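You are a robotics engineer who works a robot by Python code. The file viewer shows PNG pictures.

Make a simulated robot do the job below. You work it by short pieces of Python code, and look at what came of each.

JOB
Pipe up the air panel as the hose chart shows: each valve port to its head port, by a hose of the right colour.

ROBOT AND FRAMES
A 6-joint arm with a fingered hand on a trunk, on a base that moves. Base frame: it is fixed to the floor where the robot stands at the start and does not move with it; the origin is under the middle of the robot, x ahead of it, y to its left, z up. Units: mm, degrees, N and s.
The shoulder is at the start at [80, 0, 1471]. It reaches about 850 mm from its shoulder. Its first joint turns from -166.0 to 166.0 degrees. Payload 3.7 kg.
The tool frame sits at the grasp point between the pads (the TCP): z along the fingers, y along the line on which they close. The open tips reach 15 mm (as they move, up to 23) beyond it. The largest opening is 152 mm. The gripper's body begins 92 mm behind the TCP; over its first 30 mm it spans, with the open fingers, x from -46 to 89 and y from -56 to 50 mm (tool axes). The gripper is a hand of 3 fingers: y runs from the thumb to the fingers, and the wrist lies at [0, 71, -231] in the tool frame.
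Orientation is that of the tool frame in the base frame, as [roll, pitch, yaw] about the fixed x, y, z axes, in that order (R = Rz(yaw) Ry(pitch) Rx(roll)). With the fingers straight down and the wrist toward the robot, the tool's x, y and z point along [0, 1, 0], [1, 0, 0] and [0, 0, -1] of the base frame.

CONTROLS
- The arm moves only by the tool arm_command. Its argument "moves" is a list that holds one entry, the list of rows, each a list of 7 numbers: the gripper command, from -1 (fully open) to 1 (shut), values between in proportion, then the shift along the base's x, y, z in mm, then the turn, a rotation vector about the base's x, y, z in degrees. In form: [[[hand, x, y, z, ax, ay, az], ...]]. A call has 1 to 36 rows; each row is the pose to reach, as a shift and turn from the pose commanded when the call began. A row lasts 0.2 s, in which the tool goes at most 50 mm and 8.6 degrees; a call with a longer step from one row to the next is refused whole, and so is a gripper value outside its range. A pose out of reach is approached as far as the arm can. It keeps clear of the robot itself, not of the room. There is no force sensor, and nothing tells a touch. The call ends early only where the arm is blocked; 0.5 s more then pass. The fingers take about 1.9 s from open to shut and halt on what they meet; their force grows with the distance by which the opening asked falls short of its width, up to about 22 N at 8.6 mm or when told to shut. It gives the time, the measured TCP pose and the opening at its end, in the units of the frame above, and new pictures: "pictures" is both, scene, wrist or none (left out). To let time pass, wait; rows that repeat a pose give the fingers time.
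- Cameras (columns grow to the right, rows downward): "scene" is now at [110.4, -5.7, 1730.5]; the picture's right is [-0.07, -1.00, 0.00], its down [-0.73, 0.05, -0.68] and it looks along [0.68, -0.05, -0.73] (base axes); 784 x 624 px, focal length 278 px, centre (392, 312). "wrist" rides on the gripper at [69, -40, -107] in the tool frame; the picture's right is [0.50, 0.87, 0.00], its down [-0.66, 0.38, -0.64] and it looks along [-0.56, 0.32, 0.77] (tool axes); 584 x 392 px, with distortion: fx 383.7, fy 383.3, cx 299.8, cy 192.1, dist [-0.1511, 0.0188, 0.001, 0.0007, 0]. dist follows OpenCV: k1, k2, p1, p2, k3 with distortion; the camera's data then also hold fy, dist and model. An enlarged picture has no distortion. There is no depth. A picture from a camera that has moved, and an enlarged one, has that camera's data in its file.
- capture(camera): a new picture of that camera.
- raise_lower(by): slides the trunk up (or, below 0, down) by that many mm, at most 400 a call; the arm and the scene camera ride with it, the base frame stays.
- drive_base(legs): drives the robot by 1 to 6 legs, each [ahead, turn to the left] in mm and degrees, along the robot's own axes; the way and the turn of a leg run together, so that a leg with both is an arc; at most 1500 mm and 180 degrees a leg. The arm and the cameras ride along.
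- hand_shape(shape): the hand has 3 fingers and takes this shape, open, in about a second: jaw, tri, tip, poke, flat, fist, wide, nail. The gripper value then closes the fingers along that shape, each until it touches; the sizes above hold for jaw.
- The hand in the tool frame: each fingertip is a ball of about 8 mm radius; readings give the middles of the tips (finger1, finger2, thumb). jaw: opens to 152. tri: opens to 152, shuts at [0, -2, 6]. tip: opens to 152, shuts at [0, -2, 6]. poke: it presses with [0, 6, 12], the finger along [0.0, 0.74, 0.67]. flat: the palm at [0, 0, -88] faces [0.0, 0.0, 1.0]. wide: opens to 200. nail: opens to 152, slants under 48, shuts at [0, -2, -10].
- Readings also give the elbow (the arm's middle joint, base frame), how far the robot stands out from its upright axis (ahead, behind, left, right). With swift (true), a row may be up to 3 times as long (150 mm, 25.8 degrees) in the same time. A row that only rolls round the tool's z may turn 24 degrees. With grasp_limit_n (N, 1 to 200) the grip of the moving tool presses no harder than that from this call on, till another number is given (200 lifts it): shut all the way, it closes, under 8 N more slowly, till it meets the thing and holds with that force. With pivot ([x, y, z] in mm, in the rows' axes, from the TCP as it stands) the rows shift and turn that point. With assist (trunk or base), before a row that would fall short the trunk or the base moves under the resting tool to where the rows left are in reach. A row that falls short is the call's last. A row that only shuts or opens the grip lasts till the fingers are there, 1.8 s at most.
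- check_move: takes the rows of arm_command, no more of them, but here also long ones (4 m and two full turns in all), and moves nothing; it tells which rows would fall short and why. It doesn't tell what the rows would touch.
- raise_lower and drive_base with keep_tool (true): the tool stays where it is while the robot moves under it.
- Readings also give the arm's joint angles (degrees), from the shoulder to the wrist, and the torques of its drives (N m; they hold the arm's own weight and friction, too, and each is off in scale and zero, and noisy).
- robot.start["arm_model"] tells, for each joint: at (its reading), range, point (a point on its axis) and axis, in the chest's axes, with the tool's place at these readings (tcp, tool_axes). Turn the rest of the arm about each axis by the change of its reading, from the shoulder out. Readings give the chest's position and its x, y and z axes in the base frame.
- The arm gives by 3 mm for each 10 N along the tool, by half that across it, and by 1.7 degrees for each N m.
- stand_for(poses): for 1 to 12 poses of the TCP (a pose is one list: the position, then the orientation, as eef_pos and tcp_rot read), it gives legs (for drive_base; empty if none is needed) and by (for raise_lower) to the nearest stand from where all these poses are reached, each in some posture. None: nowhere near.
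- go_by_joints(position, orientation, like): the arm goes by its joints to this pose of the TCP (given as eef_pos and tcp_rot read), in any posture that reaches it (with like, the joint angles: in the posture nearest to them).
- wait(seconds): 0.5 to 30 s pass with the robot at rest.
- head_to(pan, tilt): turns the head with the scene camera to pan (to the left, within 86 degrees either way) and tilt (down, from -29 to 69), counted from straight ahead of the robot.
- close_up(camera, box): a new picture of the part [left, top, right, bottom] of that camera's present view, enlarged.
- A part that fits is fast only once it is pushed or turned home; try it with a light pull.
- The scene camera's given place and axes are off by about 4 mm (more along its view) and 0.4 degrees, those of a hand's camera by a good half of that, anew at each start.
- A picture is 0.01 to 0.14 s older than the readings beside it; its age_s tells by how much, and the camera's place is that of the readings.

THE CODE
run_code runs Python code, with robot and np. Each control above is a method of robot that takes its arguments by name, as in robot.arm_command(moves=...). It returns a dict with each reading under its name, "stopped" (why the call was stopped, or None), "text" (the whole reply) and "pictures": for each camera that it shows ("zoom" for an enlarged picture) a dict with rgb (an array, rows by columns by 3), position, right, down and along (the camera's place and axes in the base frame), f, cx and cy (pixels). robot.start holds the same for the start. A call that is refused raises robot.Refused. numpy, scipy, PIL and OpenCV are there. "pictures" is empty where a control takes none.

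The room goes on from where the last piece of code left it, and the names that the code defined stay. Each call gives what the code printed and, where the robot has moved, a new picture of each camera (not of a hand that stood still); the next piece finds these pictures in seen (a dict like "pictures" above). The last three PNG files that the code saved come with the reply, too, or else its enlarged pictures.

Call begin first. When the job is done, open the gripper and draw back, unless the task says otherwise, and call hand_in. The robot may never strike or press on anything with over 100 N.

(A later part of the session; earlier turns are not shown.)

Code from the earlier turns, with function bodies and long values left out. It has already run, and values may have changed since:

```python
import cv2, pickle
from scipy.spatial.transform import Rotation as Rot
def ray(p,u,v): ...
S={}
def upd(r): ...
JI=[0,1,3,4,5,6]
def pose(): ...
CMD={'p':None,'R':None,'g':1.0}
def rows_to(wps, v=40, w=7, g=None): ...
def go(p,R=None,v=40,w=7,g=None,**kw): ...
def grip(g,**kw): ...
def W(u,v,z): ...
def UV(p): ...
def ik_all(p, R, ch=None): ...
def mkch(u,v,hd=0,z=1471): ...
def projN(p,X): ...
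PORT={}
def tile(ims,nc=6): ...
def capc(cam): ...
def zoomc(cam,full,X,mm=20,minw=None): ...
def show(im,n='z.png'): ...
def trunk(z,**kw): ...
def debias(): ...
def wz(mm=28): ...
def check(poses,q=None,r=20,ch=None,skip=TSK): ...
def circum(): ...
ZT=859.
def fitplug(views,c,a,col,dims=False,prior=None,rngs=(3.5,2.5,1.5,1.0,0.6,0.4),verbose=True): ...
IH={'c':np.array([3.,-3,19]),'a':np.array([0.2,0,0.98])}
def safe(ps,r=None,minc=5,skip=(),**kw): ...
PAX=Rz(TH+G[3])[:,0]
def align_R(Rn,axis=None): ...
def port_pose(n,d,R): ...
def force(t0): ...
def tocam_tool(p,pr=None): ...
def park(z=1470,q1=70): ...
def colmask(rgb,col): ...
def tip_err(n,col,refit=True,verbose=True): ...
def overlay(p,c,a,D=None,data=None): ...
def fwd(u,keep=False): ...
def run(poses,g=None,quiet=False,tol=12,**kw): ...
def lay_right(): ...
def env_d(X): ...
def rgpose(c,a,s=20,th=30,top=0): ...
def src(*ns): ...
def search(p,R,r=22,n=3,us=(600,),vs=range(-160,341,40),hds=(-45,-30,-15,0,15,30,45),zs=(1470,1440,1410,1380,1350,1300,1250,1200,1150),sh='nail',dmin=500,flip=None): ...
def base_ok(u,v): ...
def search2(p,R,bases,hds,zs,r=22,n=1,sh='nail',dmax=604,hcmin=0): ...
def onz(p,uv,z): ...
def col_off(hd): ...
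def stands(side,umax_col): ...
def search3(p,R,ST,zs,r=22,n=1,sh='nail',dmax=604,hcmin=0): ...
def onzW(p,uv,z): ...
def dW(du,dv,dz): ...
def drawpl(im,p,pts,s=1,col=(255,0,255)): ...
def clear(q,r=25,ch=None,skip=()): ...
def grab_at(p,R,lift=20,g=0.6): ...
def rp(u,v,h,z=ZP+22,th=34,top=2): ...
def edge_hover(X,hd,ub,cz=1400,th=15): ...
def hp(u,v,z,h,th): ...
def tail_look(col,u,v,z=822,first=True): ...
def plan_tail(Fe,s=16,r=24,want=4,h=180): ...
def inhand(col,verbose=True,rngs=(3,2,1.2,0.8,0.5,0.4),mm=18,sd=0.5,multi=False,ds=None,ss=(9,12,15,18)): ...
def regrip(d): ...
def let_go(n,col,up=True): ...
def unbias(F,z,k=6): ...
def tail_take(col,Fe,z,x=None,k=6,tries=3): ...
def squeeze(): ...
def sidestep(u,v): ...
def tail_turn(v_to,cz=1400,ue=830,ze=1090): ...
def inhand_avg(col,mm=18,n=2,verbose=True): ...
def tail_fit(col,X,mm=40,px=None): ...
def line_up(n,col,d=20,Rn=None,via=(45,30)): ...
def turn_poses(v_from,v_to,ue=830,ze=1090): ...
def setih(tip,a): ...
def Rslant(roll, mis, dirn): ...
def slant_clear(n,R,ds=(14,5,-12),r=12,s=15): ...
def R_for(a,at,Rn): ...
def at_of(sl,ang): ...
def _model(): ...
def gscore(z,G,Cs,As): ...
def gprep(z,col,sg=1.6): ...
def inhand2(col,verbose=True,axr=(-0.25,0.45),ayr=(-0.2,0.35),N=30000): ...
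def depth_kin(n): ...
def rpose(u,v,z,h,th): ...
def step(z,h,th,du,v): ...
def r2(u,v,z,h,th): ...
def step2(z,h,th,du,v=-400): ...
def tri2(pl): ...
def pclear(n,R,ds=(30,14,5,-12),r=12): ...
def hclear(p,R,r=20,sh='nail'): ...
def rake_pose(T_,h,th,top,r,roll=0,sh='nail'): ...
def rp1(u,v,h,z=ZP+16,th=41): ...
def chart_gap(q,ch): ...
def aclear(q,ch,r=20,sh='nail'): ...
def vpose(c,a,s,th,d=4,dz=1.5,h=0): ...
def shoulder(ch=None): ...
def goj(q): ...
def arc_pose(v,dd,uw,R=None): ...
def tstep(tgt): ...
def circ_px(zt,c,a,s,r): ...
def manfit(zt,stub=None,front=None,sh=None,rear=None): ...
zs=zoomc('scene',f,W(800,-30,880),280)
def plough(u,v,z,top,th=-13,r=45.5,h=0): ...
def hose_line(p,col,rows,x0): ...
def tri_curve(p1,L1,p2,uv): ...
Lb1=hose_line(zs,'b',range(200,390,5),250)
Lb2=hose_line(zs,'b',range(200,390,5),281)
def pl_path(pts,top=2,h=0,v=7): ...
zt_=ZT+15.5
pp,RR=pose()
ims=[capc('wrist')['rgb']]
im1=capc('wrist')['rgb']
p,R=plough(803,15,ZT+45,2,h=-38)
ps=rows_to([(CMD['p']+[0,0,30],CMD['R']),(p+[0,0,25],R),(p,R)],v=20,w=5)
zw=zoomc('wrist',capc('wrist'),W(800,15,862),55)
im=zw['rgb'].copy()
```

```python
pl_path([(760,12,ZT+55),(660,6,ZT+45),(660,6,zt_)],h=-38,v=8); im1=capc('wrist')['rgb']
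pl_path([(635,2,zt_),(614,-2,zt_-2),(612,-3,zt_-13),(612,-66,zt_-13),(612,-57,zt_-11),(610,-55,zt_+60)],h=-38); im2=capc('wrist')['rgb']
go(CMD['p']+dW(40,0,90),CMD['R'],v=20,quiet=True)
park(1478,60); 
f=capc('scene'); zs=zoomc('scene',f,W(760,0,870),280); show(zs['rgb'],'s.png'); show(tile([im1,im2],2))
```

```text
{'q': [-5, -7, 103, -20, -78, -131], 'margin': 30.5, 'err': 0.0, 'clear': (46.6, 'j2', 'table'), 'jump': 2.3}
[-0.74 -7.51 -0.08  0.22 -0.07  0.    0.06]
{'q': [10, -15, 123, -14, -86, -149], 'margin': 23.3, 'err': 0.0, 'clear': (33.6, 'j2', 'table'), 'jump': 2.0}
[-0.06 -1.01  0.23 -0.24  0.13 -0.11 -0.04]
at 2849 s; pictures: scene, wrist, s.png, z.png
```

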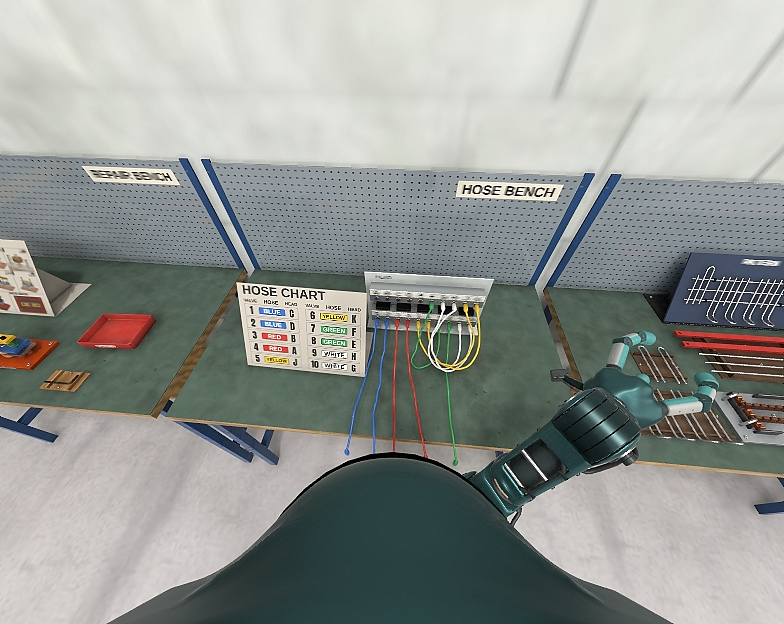

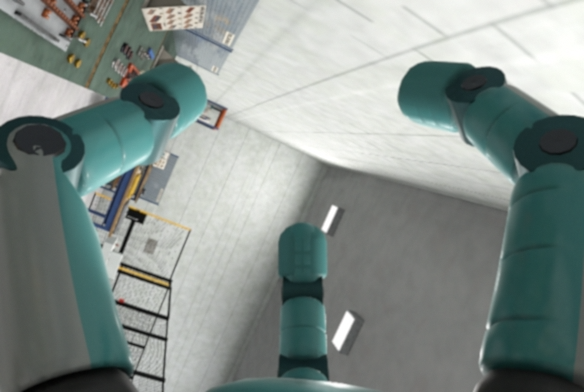

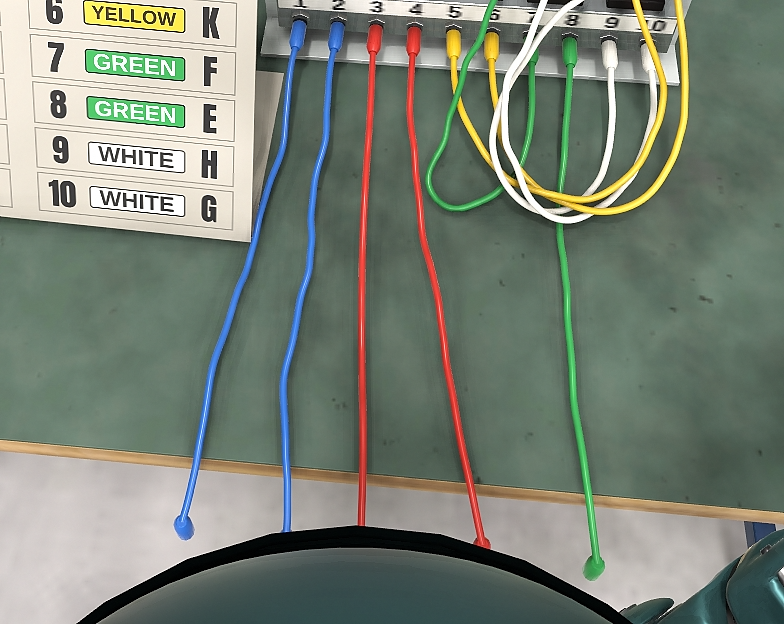

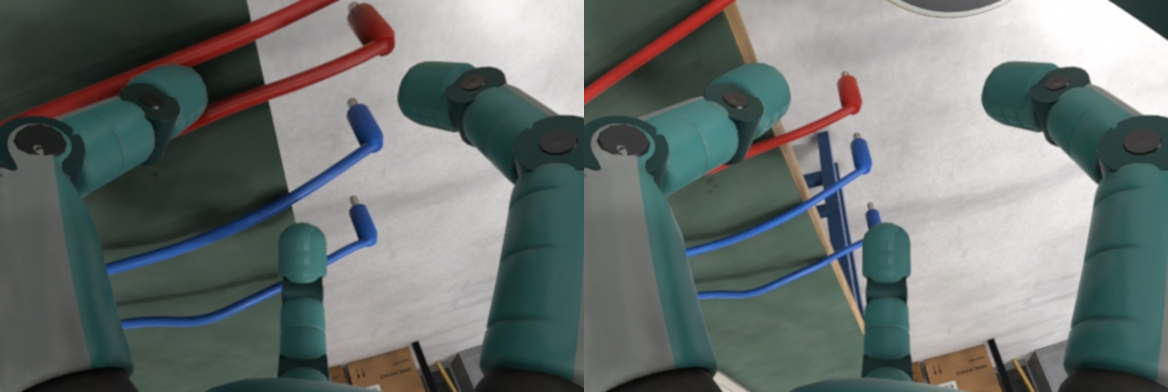

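```python
for nm_,p_ in (('blue1',(196,470)),('blue2',(285,478)),('red3',(362,485)),('red4',(470,490)),('green',(583,498))): print(nm_,np.round(onzW(zs,p_,862)[:2]))
for mis in(10,13,16,18,20):
    o=[]
    for rl in range(70,131,10):
        for dr in range(50,131,10):
            o.append((slant_clear('A',Rslant(rl,mis,dr),ds=(4,-12))[0],rl,dr))
    o.sort(reverse=True); print(mis,o[:5],slant_clear('A',Rslant(o[0][1],mis,o[0][2]),ds=(4,-12)))
for mis in(0,3):
    print('B',mis,[(rl,slant_clear('B',Rslant(rl,mis,90),ds=(20,4,-12))[:2]) for rl in(40,60,70,80,90,100)])
print('C',[(rl,slant_clear('C',Rslant(rl,0,90),ds=(20,4,-12))[:2]) for rl in(0,10,20,30,40)])
```

```text
blue1 [621. 148.]
blue2 [621.  77.]
red3 [621.  16.]
red4 [625. -68.]
green [ 626. -156.]
10 [(-6.5, 100, 60), (-7.2, 100, 50), (-7.3, 100, 70), (-7.7, 90, 60), (-7.9, 90, 50)] (-6.5, 'body', 'chart', -12)
13 [(-2.8, 100, 70), (-3.4, 100, 80), (-4.0, 110, 90), (-4.2, 100, 60), (-4.4, 100, 90)] (-2.8, 'body', 'chart', -12)
16 [(2.0, 100, 80), (1.2, 100, 90), (1.2, 100, 70), (-0.2, 100, 100), (-0.7, 110, 100)] (2.0, 'body', 'chart', -12)
18 [(5.0, 100, 90), (4.6, 100, 80), (3.7, 100, 70), (3.6, 100, 100), (2.9, 110, 100)] (5.0, 'body', 'chart', -12)
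20 [(6.9, 100, 100), (6.8, 100, 90), (6.2, 100, 80), (5.5, 100, 110), (5.4, 110, 100)] (6.9, 'j2', 'chart', 4)
B 0 [(40, (0.7, 'prox')), (60, (3.7, 'j2')), (70, (5.8, 'body')), (80, (6.7, 'body')), (90, (8.6, 'body')), (100, (6.6, 'body'))]
B 3 [(40, (2.3, 'j2')), (60, (6.3, 'j2')), (70, (10.8, 'j2')), (80, (12.6, 'body')), (90, (14.4, 'body')), (100, (12.6, 'body'))]
C [(0, (22.1, 'cam')), (10, (29.0, 'j3')), (20, (29.0, 'j3')), (30, (29.0, 'j3')), (40, (29.0, 'j3'))]
at 2849 s; pictures: none, as the robot has not moved
```

```python
def nom_pose(n,d,R,s=15): return PORT[n]-PAX*(d+12+s)-R@[0,0,6.]
RA=Rslant(100,17,88); RB=Rslant(90,2,90)
for nm_,R in(('A',RA),('B',RB)):
  for ub,vb,hd in((275,-5,4),(330,0,4),(380,4,4),(330,80,0),(380,80,0)):
    for cz in(1350,1400,1478):
        ch=mkch(ub,vb,hd,cz); o=[]
        for d in(150,20,-25):
            p=nom_pose(nm_,d,R)+(dW(0,-60,40) if d>100 else 0)
            o.append([(np.round(q[JI]).astype(int).tolist(),aclear(q,ch,12,'tri')[0]) for q in ik_all(p,R,ch) if q[1]>-18 and q[5]<0 and abs(q[0])<100])
        if all(o): print(nm_,ub,vb,cz,o)
```

```text
A 275 -5 1350 [[([12, -3, 100, 134, -47, 37], 95.8)], [([1, 22, 59, 150, -54, 12], 52.9)], [([2, 34, 37, 153, -63, 7], 30.3)]]
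A 330 0 1350 [[([15, -12, 109, 133, -50, 40], 95.8)], [([2, 10, 75, 148, -50, 16], 52.9)], [([2, 19, 62, 149, -53, 14], 30.2)]]
A 330 0 1400 [[([15, -11, 97, 139, -57, 30], 95.8)], [([2, 14, 59, 152, -61, 9], 52.9)], [([2, 25, 42, 154, -67, 5], 30.2)]]
A 330 80 1350 [[([28, -8, 105, 128, -62, 53], 95.8)], [([10, 11, 74, 140, -57, 28], 52.9)], [([9, 20, 61, 142, -60, 24], 30.2)]]
A 330 80 1400 [[([28, -7, 93, 131, -69, 44], 95.8)], [([10, 15, 58, 144, -67, 19], 52.9)], [([9, 26, 39, 146, -73, 14], 30.2)]]
A 380 80 1350 [[([34, -15, 111, 127, -68, 56], 95.8)], [([11, 2, 86, 138, -56, 31], 52.9)], [([10, 10, 76, 140, -57, 28], 30.2)]]
A 380 80 1400 [[([34, -14, 100, 130, -74, 48], 95.8)], [([11, 5, 71, 142, -65, 23], 52.9)], [([10, 14, 60, 144, -67, 20], 30.2)]]
B 275 -5 1350 [[([10, -6, 104, 136, -38, 18], 99.3)], [([0, 18, 65, 156, -45, -8], 56.4)], [([0, 29, 47, 158, -52, -11], 31.7)]]
B 330 0 1350 [[([13, -15, 112, 135, -41, 21], 99.3)], [([0, 8, 80, 154, -41, -5], 56.4)], [([0, 16, 68, 155, -44, -7], 31.7)]]
B 330 0 1400 [[([13, -14, 100, 142, -49, 11], 99.3)], [([0, 10, 65, 159, -52, -12], 56.4)], [([0, 20, 50, 159, -57, -14], 31.7)]]
B 330 80 1350 [[([28, -11, 109, 126, -54, 37], 99.3)], [([8, 8, 79, 143, -48, 10], 56.4)], [([7, 17, 67, 145, -50, 6], 31.7)]]
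B 330 80 1400 [[([28, -10, 97, 132, -61, 27], 99.3)], [([8, 11, 64, 148, -58, 1], 56.4)], [([7, 21, 49, 150, -62, -3], 31.7)]]
B 380 80 1350 [[([34, -18, 115, 125, -61, 40], 99.3)], [([10, -1, 90, 140, -47, 13], 56.4)], [([8, 7, 80, 142, -48, 10], 31.7)]]
B 380 80 1400 [[([34, -17, 103, 129, -67, 31], 99.3)], [([10, 2, 76, 146, -57, 4], 56.4)], [([8, 10, 66, 148, -58, 2], 31.7)]]
at 2849 s; pictures: none, as the robot has not moved
```

```python
Fe,z=tail_look('r',592,-75,826); show(overlay(z,Fe['c'],Fe['a']))
```

```text
71 [2, 1, 20, 27, 12, 0] plug [592.92 -75.28 815.19] heading 59.4 pitch -89.1
at 2858 s; pictures: scene, wrist, z.png
```

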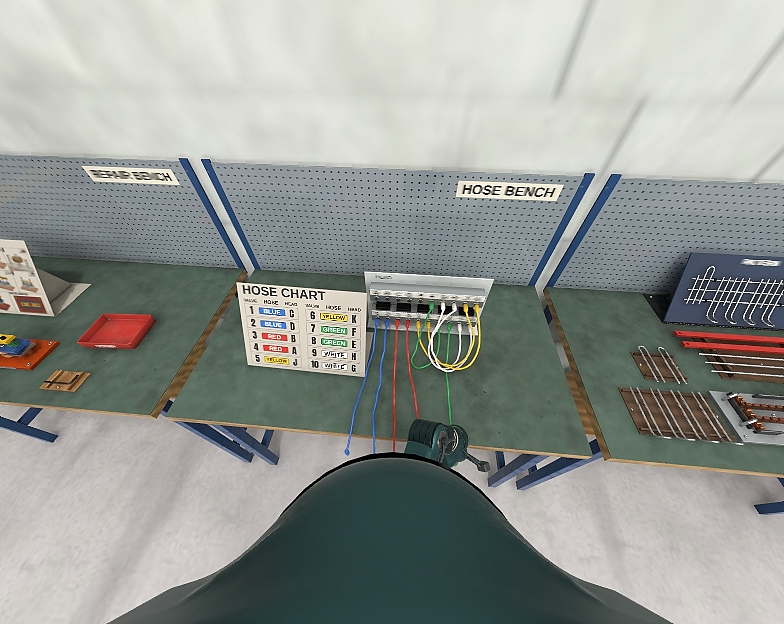

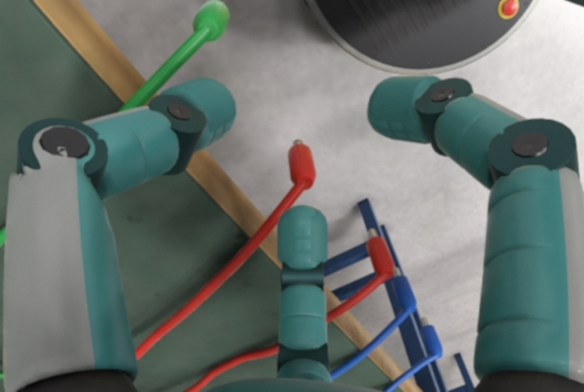

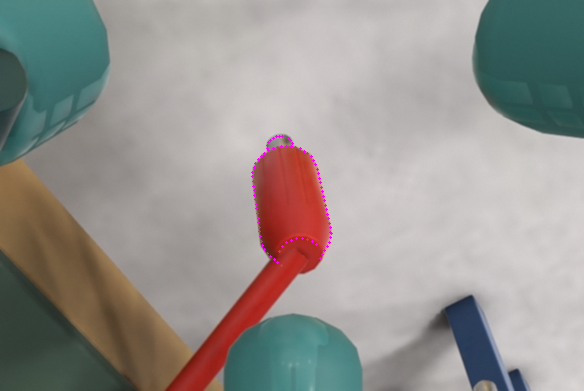

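```python
ok=tail_take('r',Fe,z,k=6); im=cv2.cvtColor(cv2.imread('z.png'),cv2.COLOR_BGR2RGB)
zt=inhand2('r',axr=(-0.4,0.3),ayr=(-0.3,0.3)); show(overlay(zt,IH['c'],IH['a']),'w.png')
```

```text
th 0 clear 9.2 mid [[9, -15, 98, -37, -63, -113]]
66 [7, 0, 14, 22, 14, 0] plug [592.18 -76.27 816.27] heading -126.8 pitch -89.9
F [-0.04  0.44  1.27]
in hand tip [-2.28 -0.45 32.57] a [-0.051, -0.003, 0.999] s 14.7 w 9.2 cc [-0.78 -0.13] 27 [0, 0, 0, 6, 12, 0]
OK
tip [-5.4   0.54 28.53] a [-0.177, 0.04, 0.983] slant 10.5 at 167 s,cr,cl [11.04 -0.34 -0.49] score 30.7 sd [0.32 0.22 0.43] w 9.2
at 2865 s; pictures: scene, wrist, z.png, w.png
```

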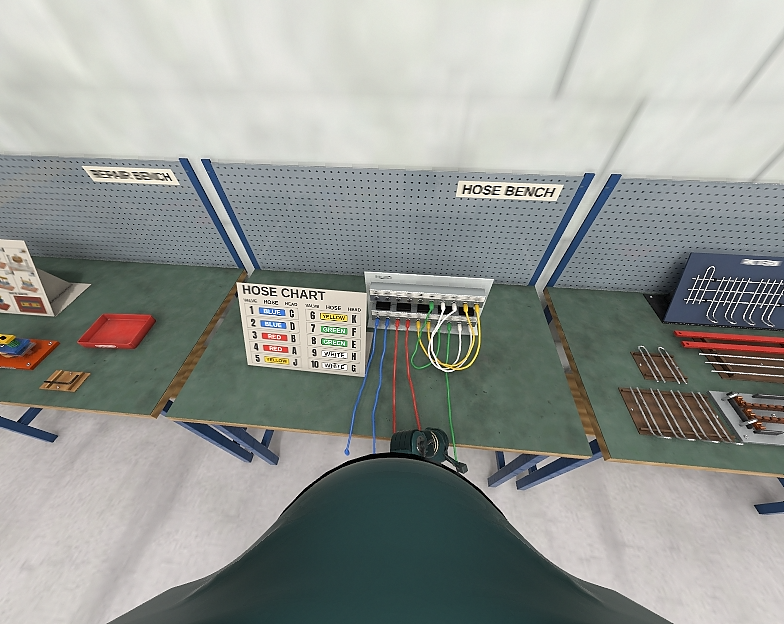

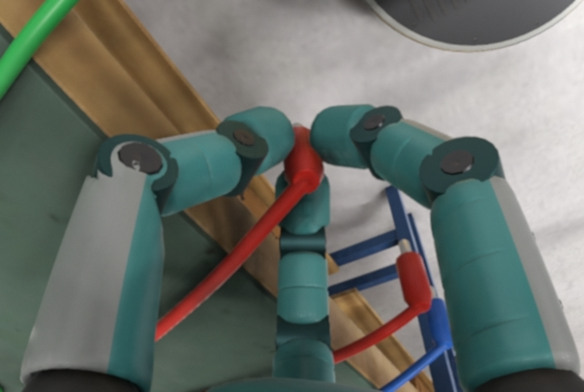

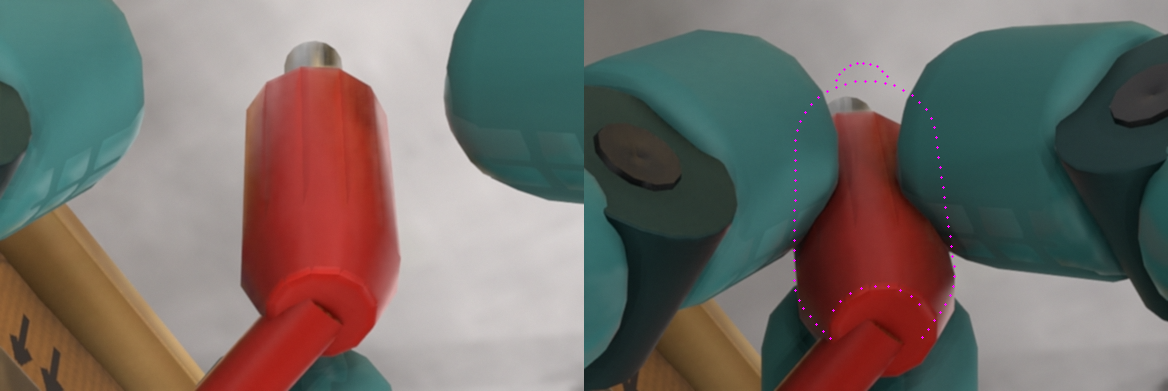

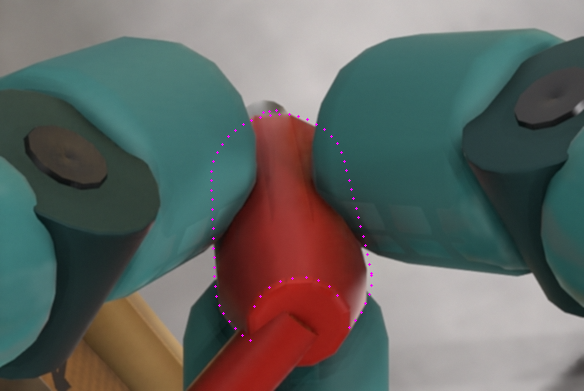

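```python
print(RA.T@PAX)
ims=[]
for k in range(2):
    upd(robot.wait(seconds=6)); zt=inhand2('r',axr=(-0.4,0.3),ayr=(-0.3,0.3)); ims.append(overlay(zt,IH['c'],IH['a'])); print(S['t'])
show(tile(ims,2))
```

```text
[0.28 0.09 0.96]
tip [-5.26  0.88 28.33] a [-0.173, 0.049, 0.984] slant 10.4 at 164 s,cr,cl [10.84 -0.4  -0.35] score 30.1 sd [0.27 0.17 0.5 ] w 9.7
2870.7
tip [-5.23  1.12 28.56] a [-0.165, 0.051, 0.985] slant 9.9 at 163 s,cr,cl [11.1  -0.35 -0.73] score 30.0 sd [0.2  0.16 0.41] w 10.3
2876.7
at 2877 s; pictures: scene, wrist, z.png
```

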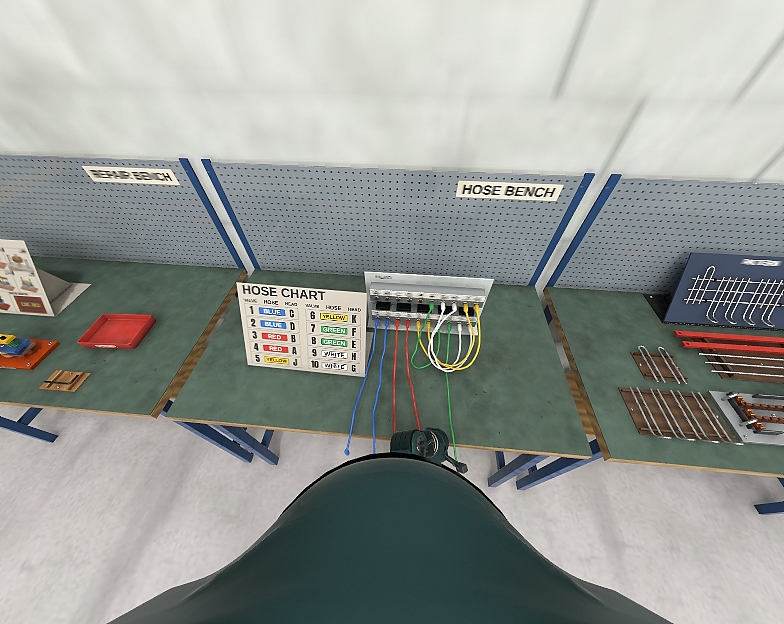

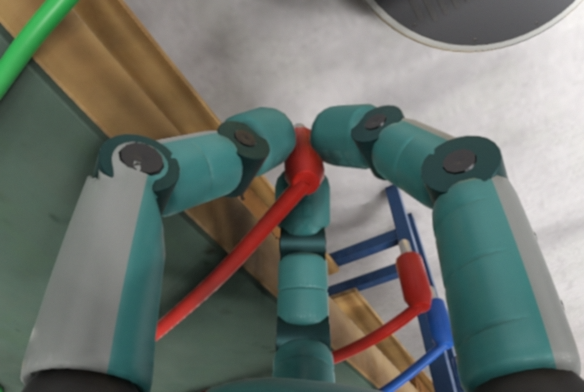

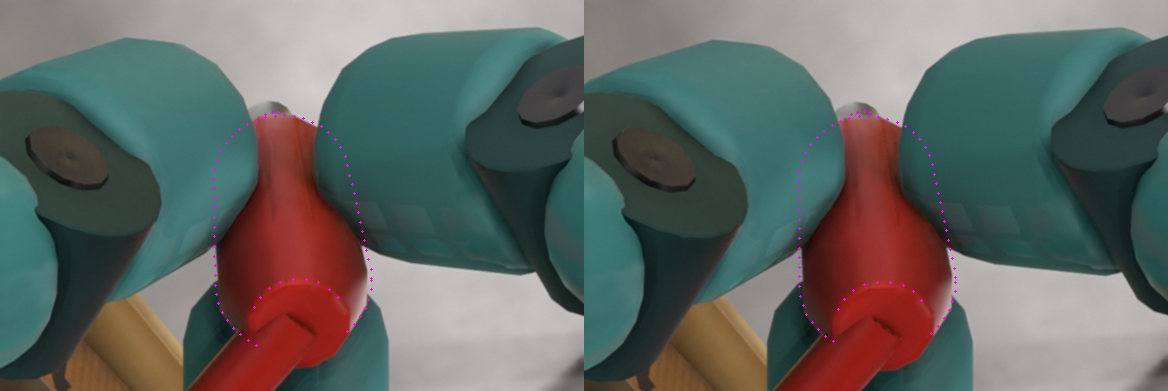

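```python
at=at_of(19,19)
pp,RR=pose(); Tw=pp+RR@(np.array([-4.0,0.2,30.5])-43*np.array([-0.12,0.02,0.992])); print(UV(Tw))
Rt=R_for(np.array([0,0,-1.]),at,CMD['R']); pt=Tw-Rt@(np.array([-0.5,0,6.])-15*at)
ch=mkch(205,-11,4.9,1478); print([(np.round(q[JI]).astype(int).tolist(),clear(q,24,ch)) for q in ik_all(pt,Rt,ch) if q[5]<0 and abs(q[0])<100])
fwd(205,keep=True); grip(0.56,quiet=True); upd(robot.wait(seconds=1))
safe(rows_to([(pt,Rt)],v=3,w=3),r=24,minc=2,quiet=True); upd(robot.wait(seconds=1.5)); debias()
z=wz(20); zt=tocam_tool(z); show(overlay(zt,np.array([-0.5,0,6.])+16*at,at))
```

```text
[591.97 -80.5  854.55]
[([13, -14, 94, -39, -43, -102], (17.4, 'j3', 'table'))]
base uv [202.47 -12.45] hd 4.7 stop None chest z 1479.0 out [430.0, 268.0, 304.0, 304.0]
at 2885 s; pictures: scene, wrist, z.png
```

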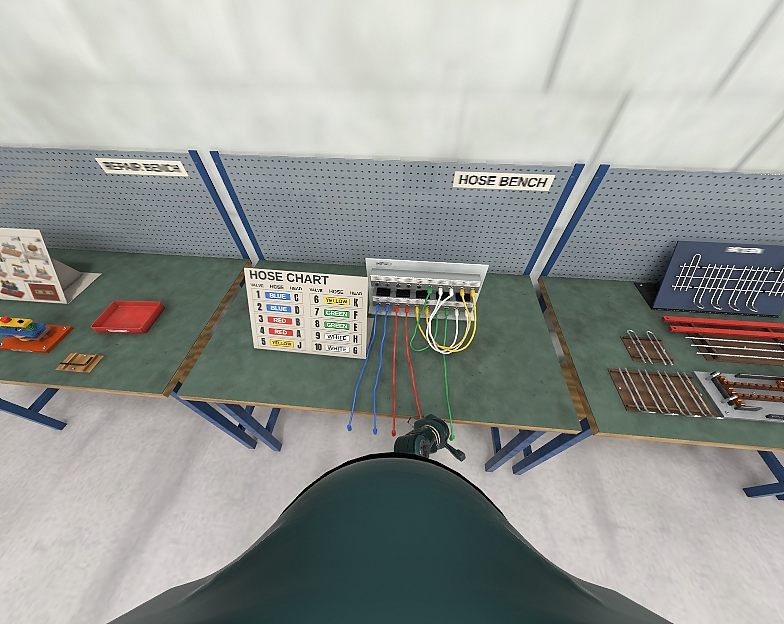

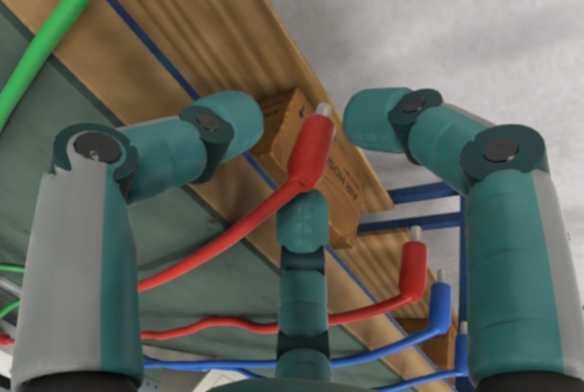

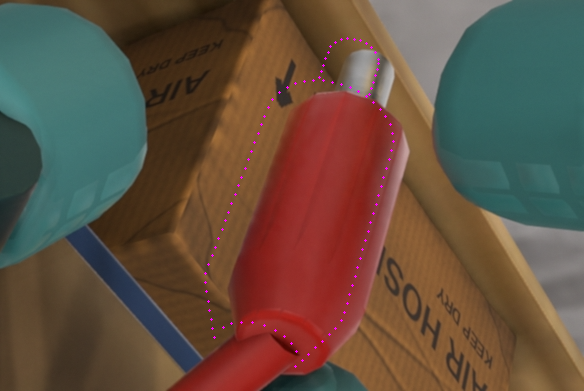

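```python
ct=np.array([-0.5,0,6.])+16*at
F_=fitplug([zt],ct+[1,2,-1],at,'r',prior=lambda c,a:list((a-at)/0.03),rngs=(3,2,1.2,0.6,0.4)); print(F_['c'],F_['a'],ct,F_['c']-ct)
im=overlay(zt,F_['c'],F_['a'])
dv=F_['c']-ct; los=F_['c']-zt['position']; los/=np.linalg.norm(los); dv=dv-los*(dv@los)*0.5; print(dv)
go(CMD['p']+CMD['R']@dv,CMD['R'],v=2,quiet=True); upd(robot.wait(seconds=1))
grip(1.0,grasp_limit_n=5,quiet=True); grip(1.0,quiet=True); print(S['fingertips'],S['grip_width'])
zt=inhand2('r',axr=(-0.1,0.55),ayr=(-0.2,0.4)); show(tile([im,overlay(zt,IH['c'],IH['a'])],2))
```

```text
fit inl 79 / 103 [11, 9, 17, 26, 15, 0] rms 0.1 
[ 2.69  5.23 24.69] [0.32 0.1  0.94] [ 4.43  1.7  21.13] [-1.73  3.53  3.56]
[-0.73  2.82  1.48]
[[11.0, 5.8, 5.5], [-12.1, 6.1, 6.3], [0.5, -13.5, 6.1]] 10.7
tip [ 2.02  0.75 28.77] a [0.11, 0.045, 0.993] slant 6.8 at 22 s,cr,cl [10.96  0.06  0.16] score 31.5 sd [0.2  0.12 0.29] w 10.7
at 2889 s; pictures: scene, wrist, z.png
```

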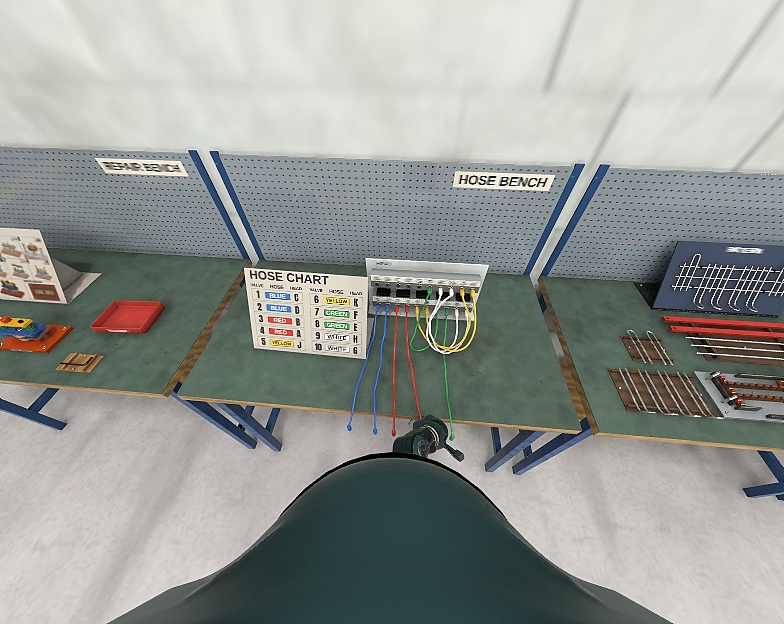

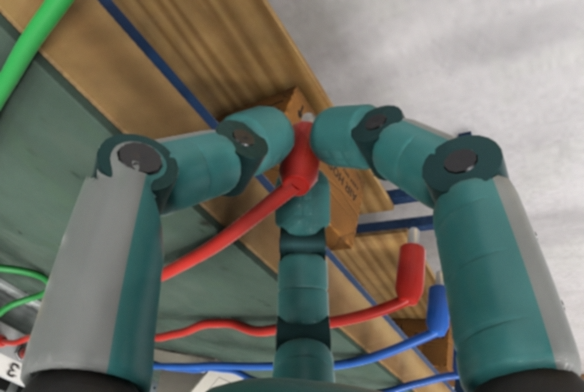

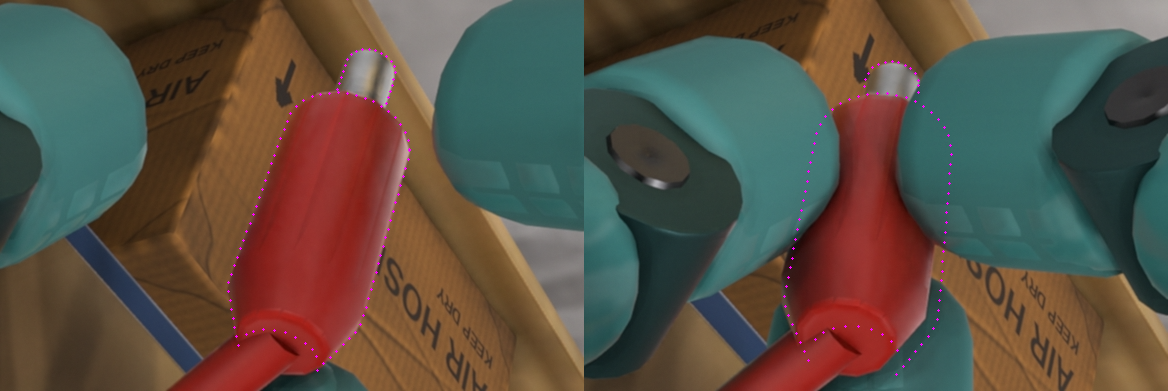

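```python
c_,a_=manfit(zt,stub=(282,336,62),front=96,sh=(200,349),rear=(216,313,299)); show(overlay(zt,c_,a_)); print(circum(), 'top',c_-31*a_)
```

```text
res [ 0.9 -0.6  3.6 -5.6 -1.9  1.2  1.1 -0.2  2.5 -1.9 -0.4] tip [ 0.61  1.82 30.81] a [0.07 0.08 0.99] s 12.995262349258093
(array([-0.63, -0.38]), np.float64(13.170921865999095), np.float64(5.966666666666666)) top [ -2.51  -1.74 -11.93]
at 2889 s; pictures: z.png
```

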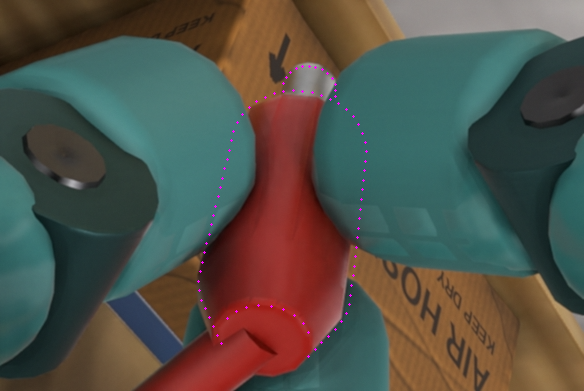

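```python
im=regrip([3.6,0.2,-3.4]); zt=inhand2('r',axr=(-0.1,0.55),ayr=(-0.2,0.4)); show(tile([im,overlay(zt,IH['c'],IH['a'])],2))
```

```text
[[9.0, 5.4, 6.2], [-12.4, 7.6, 4.8], [-0.3, -13.8, 5.4]] 10.3 (array([-2.46, -0.9 ]), np.float64(13.078746625145804), np.float64(5.466666666666666))
tip [ 4.25  0.64 32.99] a [0.245, 0.08, 0.966] slant 14.9 at 18 s,cr,cl [16.48  0.13 -0.76] score 34.4 sd [0.23 0.16 0.41] w 10.3
at 2896 s; pictures: scene, wrist, z.png
```

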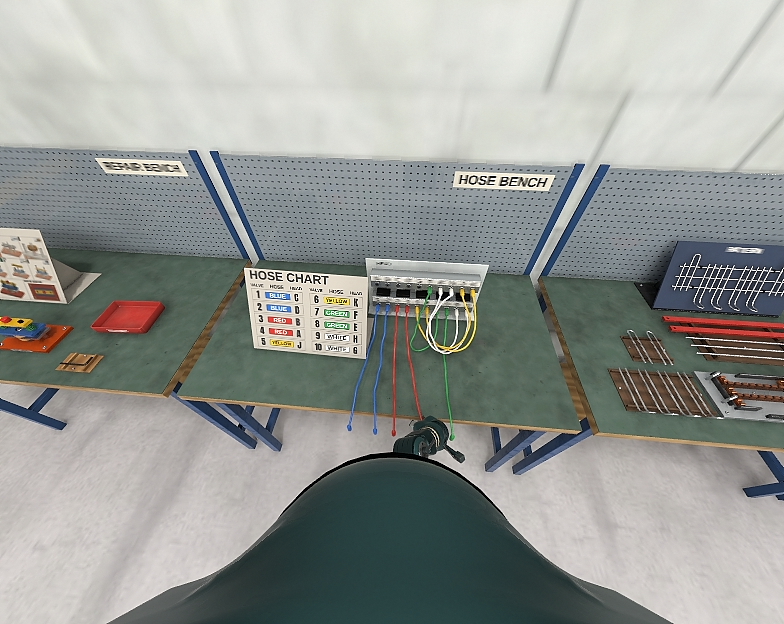

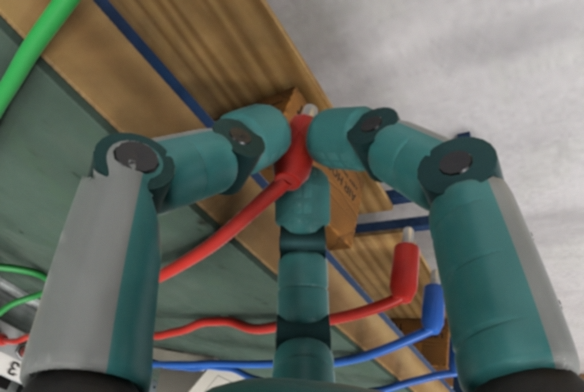

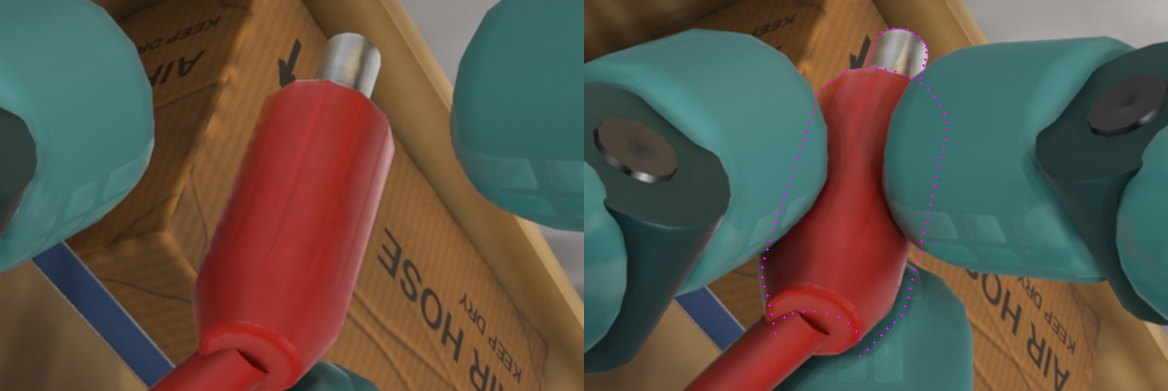

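```python
c_,a_=manfit(zt,stub=(284,345,28),front=68,sh=(177,334),rear=(185,276,289))
R=CMD['R']; pA=CMD['p'].copy(); vf=UV(pA)[1]
safe(rows_to([(pA+dW(2,0,45),R),(pA+dW(14,0,90),R)],v=10),r=14,quiet=True)
fwd(262); print(UV(pose()[0]))
TP=turn_poses(vf,-10,820,1100); ps=rows_to(TP,v=15,w=5); print(check(ps,r=14)); safe(ps,r=14,quiet=True); print(S['grip_width'])
trunk(1360,keep_tool=True)
zt=inhand2('r',axr=(-0.1,0.55),ayr=(-0.2,0.4)); show(overlay(zt,IH['c'],IH['a']))
```

```text
res [ 4.9 -4.1  2.8 -3.7  2.2 -7.8  4.1  4.2  2.5  2.8 -1.3] tip [ 3.52  0.91 33.46] a [0.2  0.1  0.98] s 16.68921126966431
base uv [268.91  -8.29] hd 4.6 stop None chest z 1477.5 out [426.0, 268.0, 304.0, 304.0]
[670.52 -74.28 931.1 ]
{'q': [22, -10, 108, 63, -59, -2], 'margin': 24.5, 'err': 0.0, 'clear': (98.0, 'j2', 'table'), 'jump': 6.6}
11.0
tip [ 3.87 -0.41 32.72] a [0.232, 0.041, 0.972] slant 13.6 at 10 s,cr,cl [16.42  0.05 -0.81] score 36.5 sd [0.15 0.11 0.22] w 11.0
at 2912 s; pictures: scene, wrist, z.png
```

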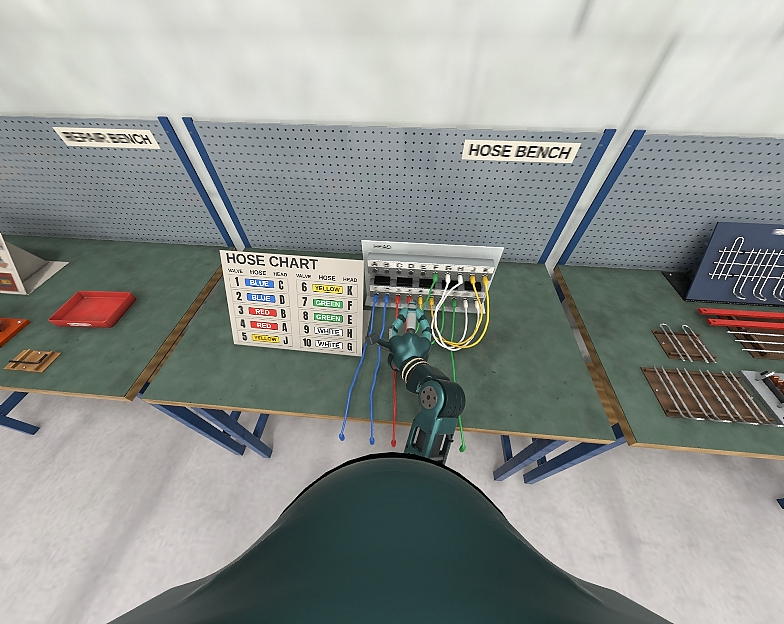

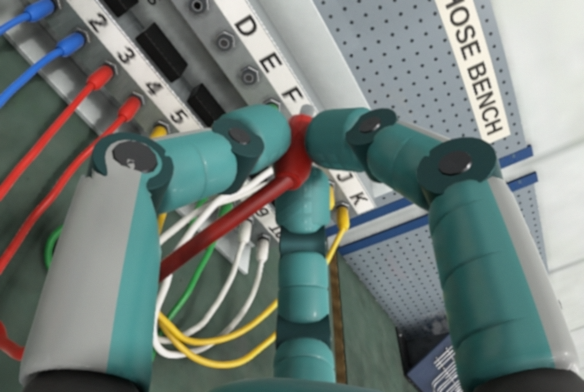

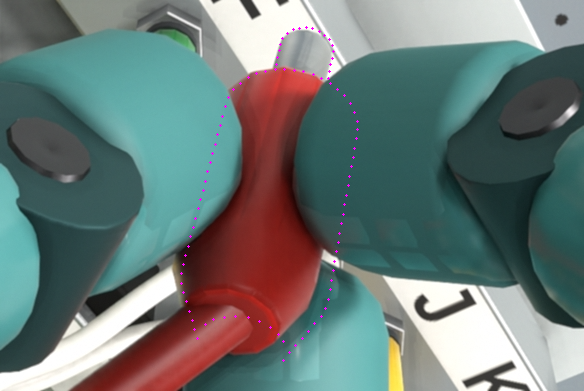

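```python
def RA_for(rl,extra):
    R=align_R(Rslant(rl,0,0)); return Rot.from_rotvec([0,0,np.radians(extra)]).as_matrix()@R
for extra in(0,2,4,6):
    print(extra,[(rl,pclear('A',RA_for(rl,extra),ds=(25,4,-12))[:2],pclear('A',RA_for(rl,extra),ds=(-12,10),r=17)[:2]) for rl in(95,100,105,110)])
print(UV(-RA_for(100,3)[:,2]))
```

```text
0 [(95, (-0.7, 'prox'), (-2.4, 'j2')), (100, (-3.3, 'prox'), (-0.0, 'body')), (105, (-5.7, 'prox'), (-2.3, 'prox')), (110, (-7.8, 'prox'), (-4.7, 'prox'))]
2 [(95, (2.4, 'prox'), (0.2, 'j2')), (100, (-0.3, 'prox'), (4.1, 'prox')), (105, (-2.9, 'prox'), (1.5, 'prox')), (110, (-5.5, 'prox'), (-1.0, 'prox'))]
4 [(95, (5.1, 'mid'), (2.9, 'j2')), (100, (3.0, 'prox'), (7.1, 'j2')), (105, (0.3, 'prox'), (5.4, 'prox')), (110, (-2.4, 'prox'), (2.8, 'prox'))]
6 [(95, (7.1, 'mid'), (5.5, 'j2')), (100, (6.3, 'prox'), (9.7, 'j2')), (105, (3.6, 'prox'), (9.2, 'prox')), (110, (1.0, 'prox'), (6.7, 'prox'))]
[-0.96 -0.28  0.04]
at 2912 s; pictures: none, as the robot has not moved
```

```python
Ri=RA_for(97,4)
ps=rows_to([(W(845,15,1080),Ri)],v=12,w=6); print(check(ps,r=14)); safe(ps,r=14,quiet=True)
fwd(340); print(UV(pose()[0]),S['joint angles'])
ps=rows_to([(port_pose('A',45,Ri)+dW(0,-40,12),Ri),(port_pose('A',28,Ri)+dW(0,-14,0),Ri)],v=10); print(check(ps,r=12)); safe(ps,r=12,minc=5,quiet=True); debias()
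zt=inhand2('r',axr=(-0.1,0.55),ayr=(-0.2,0.4)); e,_,ks=tip_err('A','r',refit=False)
show(overlay(zt,IH['c'],IH['a'])); f=capc('scene'); zs=zoomc('scene',f,W(930,100,1030),110); show(zs['rgb'],'s.png')
```

```text
{'q': [20, -1, 100, 126, -52, 47], 'margin': 18.6, 'err': 0.0, 'clear': (115.8, 'wrist', 'table'), 'jump': 5.0}
base uv [339.11  -3.54] hd 4.9 stop None chest z 1361.2 out [594.0, 268.0, 304.0, 304.0]
[ 913.92   19.91 1079.1 ] [20.5, -1.0, 0.0, 100.0, 125.8, -52.2, 46.7]
{'q': [6, 7, 79, 140, -50, 22], 'margin': 23.6, 'err': 0.0, 'clear': (16.6, 'j2', 'chart'), 'jump': 2.4}
tip [ 3.19 -0.37 33.07] a [0.211, 0.056, 0.976] slant 12.6 at 15 s,cr,cl [16.67  0.13 -1.22] score 33.3 sd [0.3  0.2  0.57] w 11.0
rings ['A', 'B'] tip - port [-24.62 -14.26  -3.  ] heading 4.5 pitch -1.1
at 2921 s; pictures: scene, wrist, z.png, s.png
```

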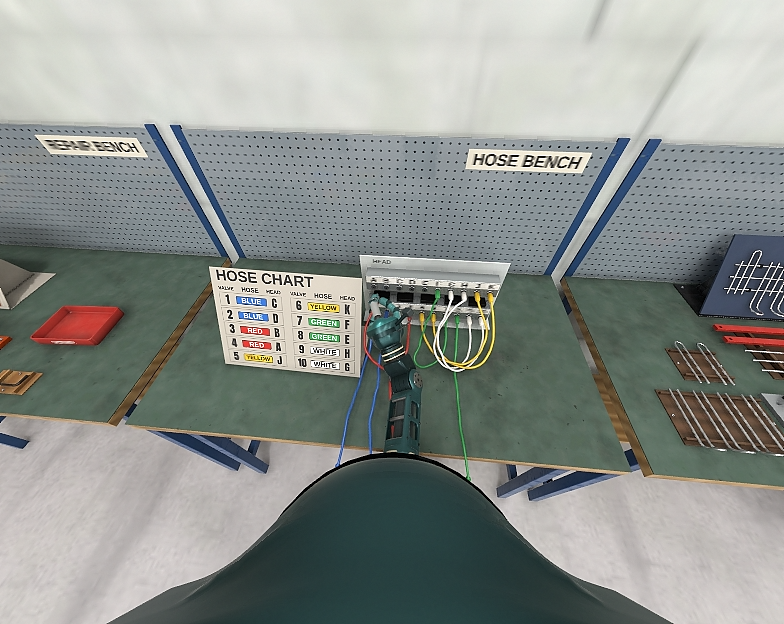

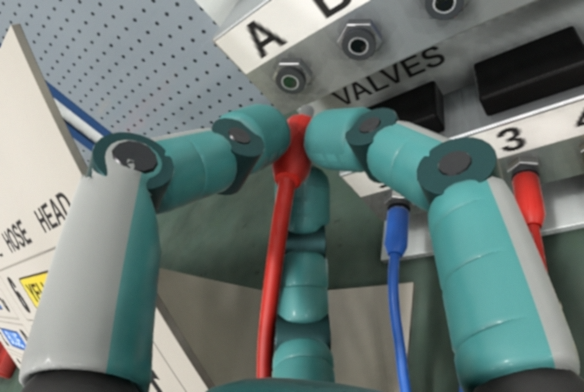

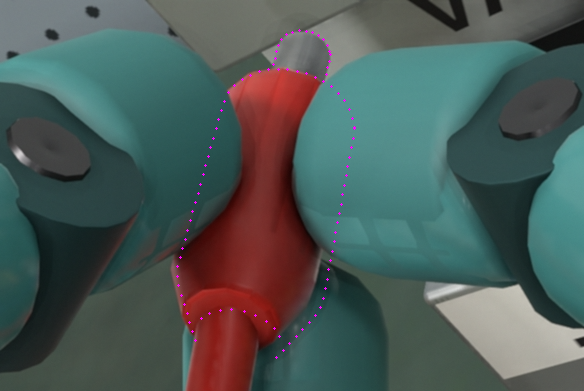

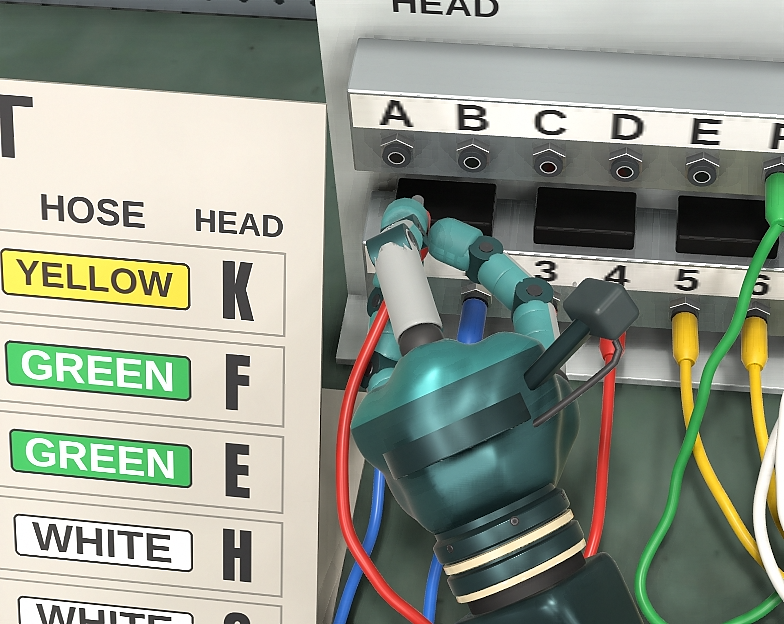

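```python
f0_=capc('scene'); zc0=zoomc('scene',f0_,W(900,200,1000),200)
t0=np.array(S['joint torques'])
go(CMD['p']-e-PAX*12,CMD['R'],v=4,quiet=True); print(force(t0))
e,_,ks=tip_err('A','r',refit=False); lat=e-PAX*(e@PAX); go(CMD['p']-lat,CMD['R'],v=3,quiet=True)
e,_,ks=tip_err('A','r',refit=False); pb=CMD['p']-e
f=capc('scene'); zs=zoomc('scene',f,W(930,100,1030),110); show(zs['rgb'],'s.png'); show(wz(22)['rgb'])
```

```text
[-0.67 -0.58 -0.76]
rings ['A', 'B', 'C'] tip - port [-13.56  -1.17   1.03] heading 4.7 pitch -1.2
rings ['A', 'B'] tip - port [-12.42   0.43  -0.4 ] heading 4.7 pitch -1.1
at 2923 s; pictures: scene, wrist, s.png, z.png
```

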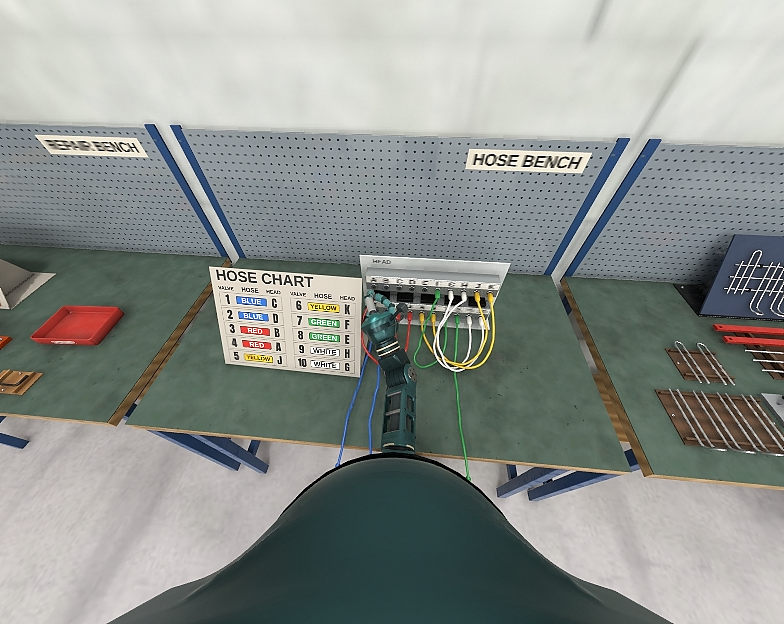

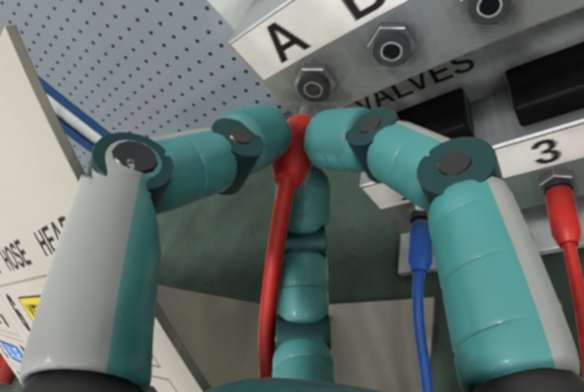

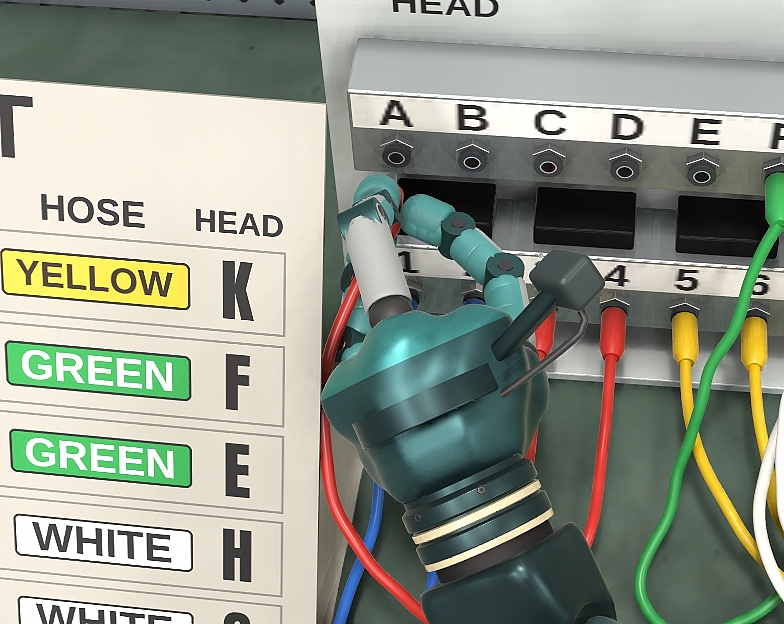

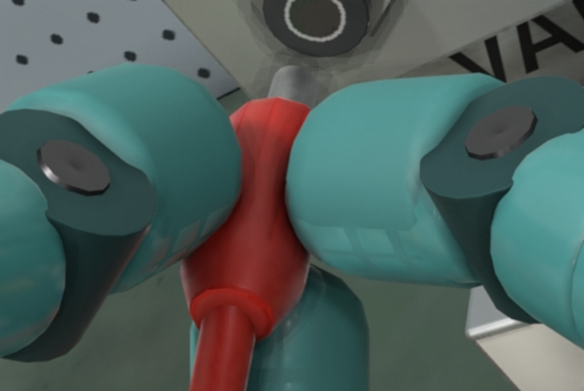

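```python
R=CMD['R']; go(pb-PAX*4,R,v=2.5,quiet=True); print(force(t0))
zt=inhand2('r',axr=(-0.1,0.55),ayr=(-0.2,0.4)); e,_,ks=tip_err('A','r',refit=False)
f=capc('scene'); zs=zoomc('scene',f,PORT['A'],20); c0=projN(zs,[PORT['A']])[0].astype(int); im=zs['rgb'][max(0,c0[1]-70):c0[1]+70,c0[0]-90:c0[0]+90]
show(tile([cv2.resize(im,(584,454),interpolation=cv2.INTER_CUBIC),cv2.resize(wz(22)['rgb'],(584,392))],2))
```

```text
[-3.72 -1.44  0.29]
tip [ 8.33 -2.48 29.31] a [0.414, -0.035, 0.909] slant 24.6 at -5 s,cr,cl [14.62  0.07 -0.78] score 34.4 sd [0.16 0.1  0.28] w 10.9
rings ['B', 'C'] tip - port [-6.52 -5.07  5.65] heading -4.8 pitch 8.3
at 2924 s; pictures: scene, wrist, z.png
```

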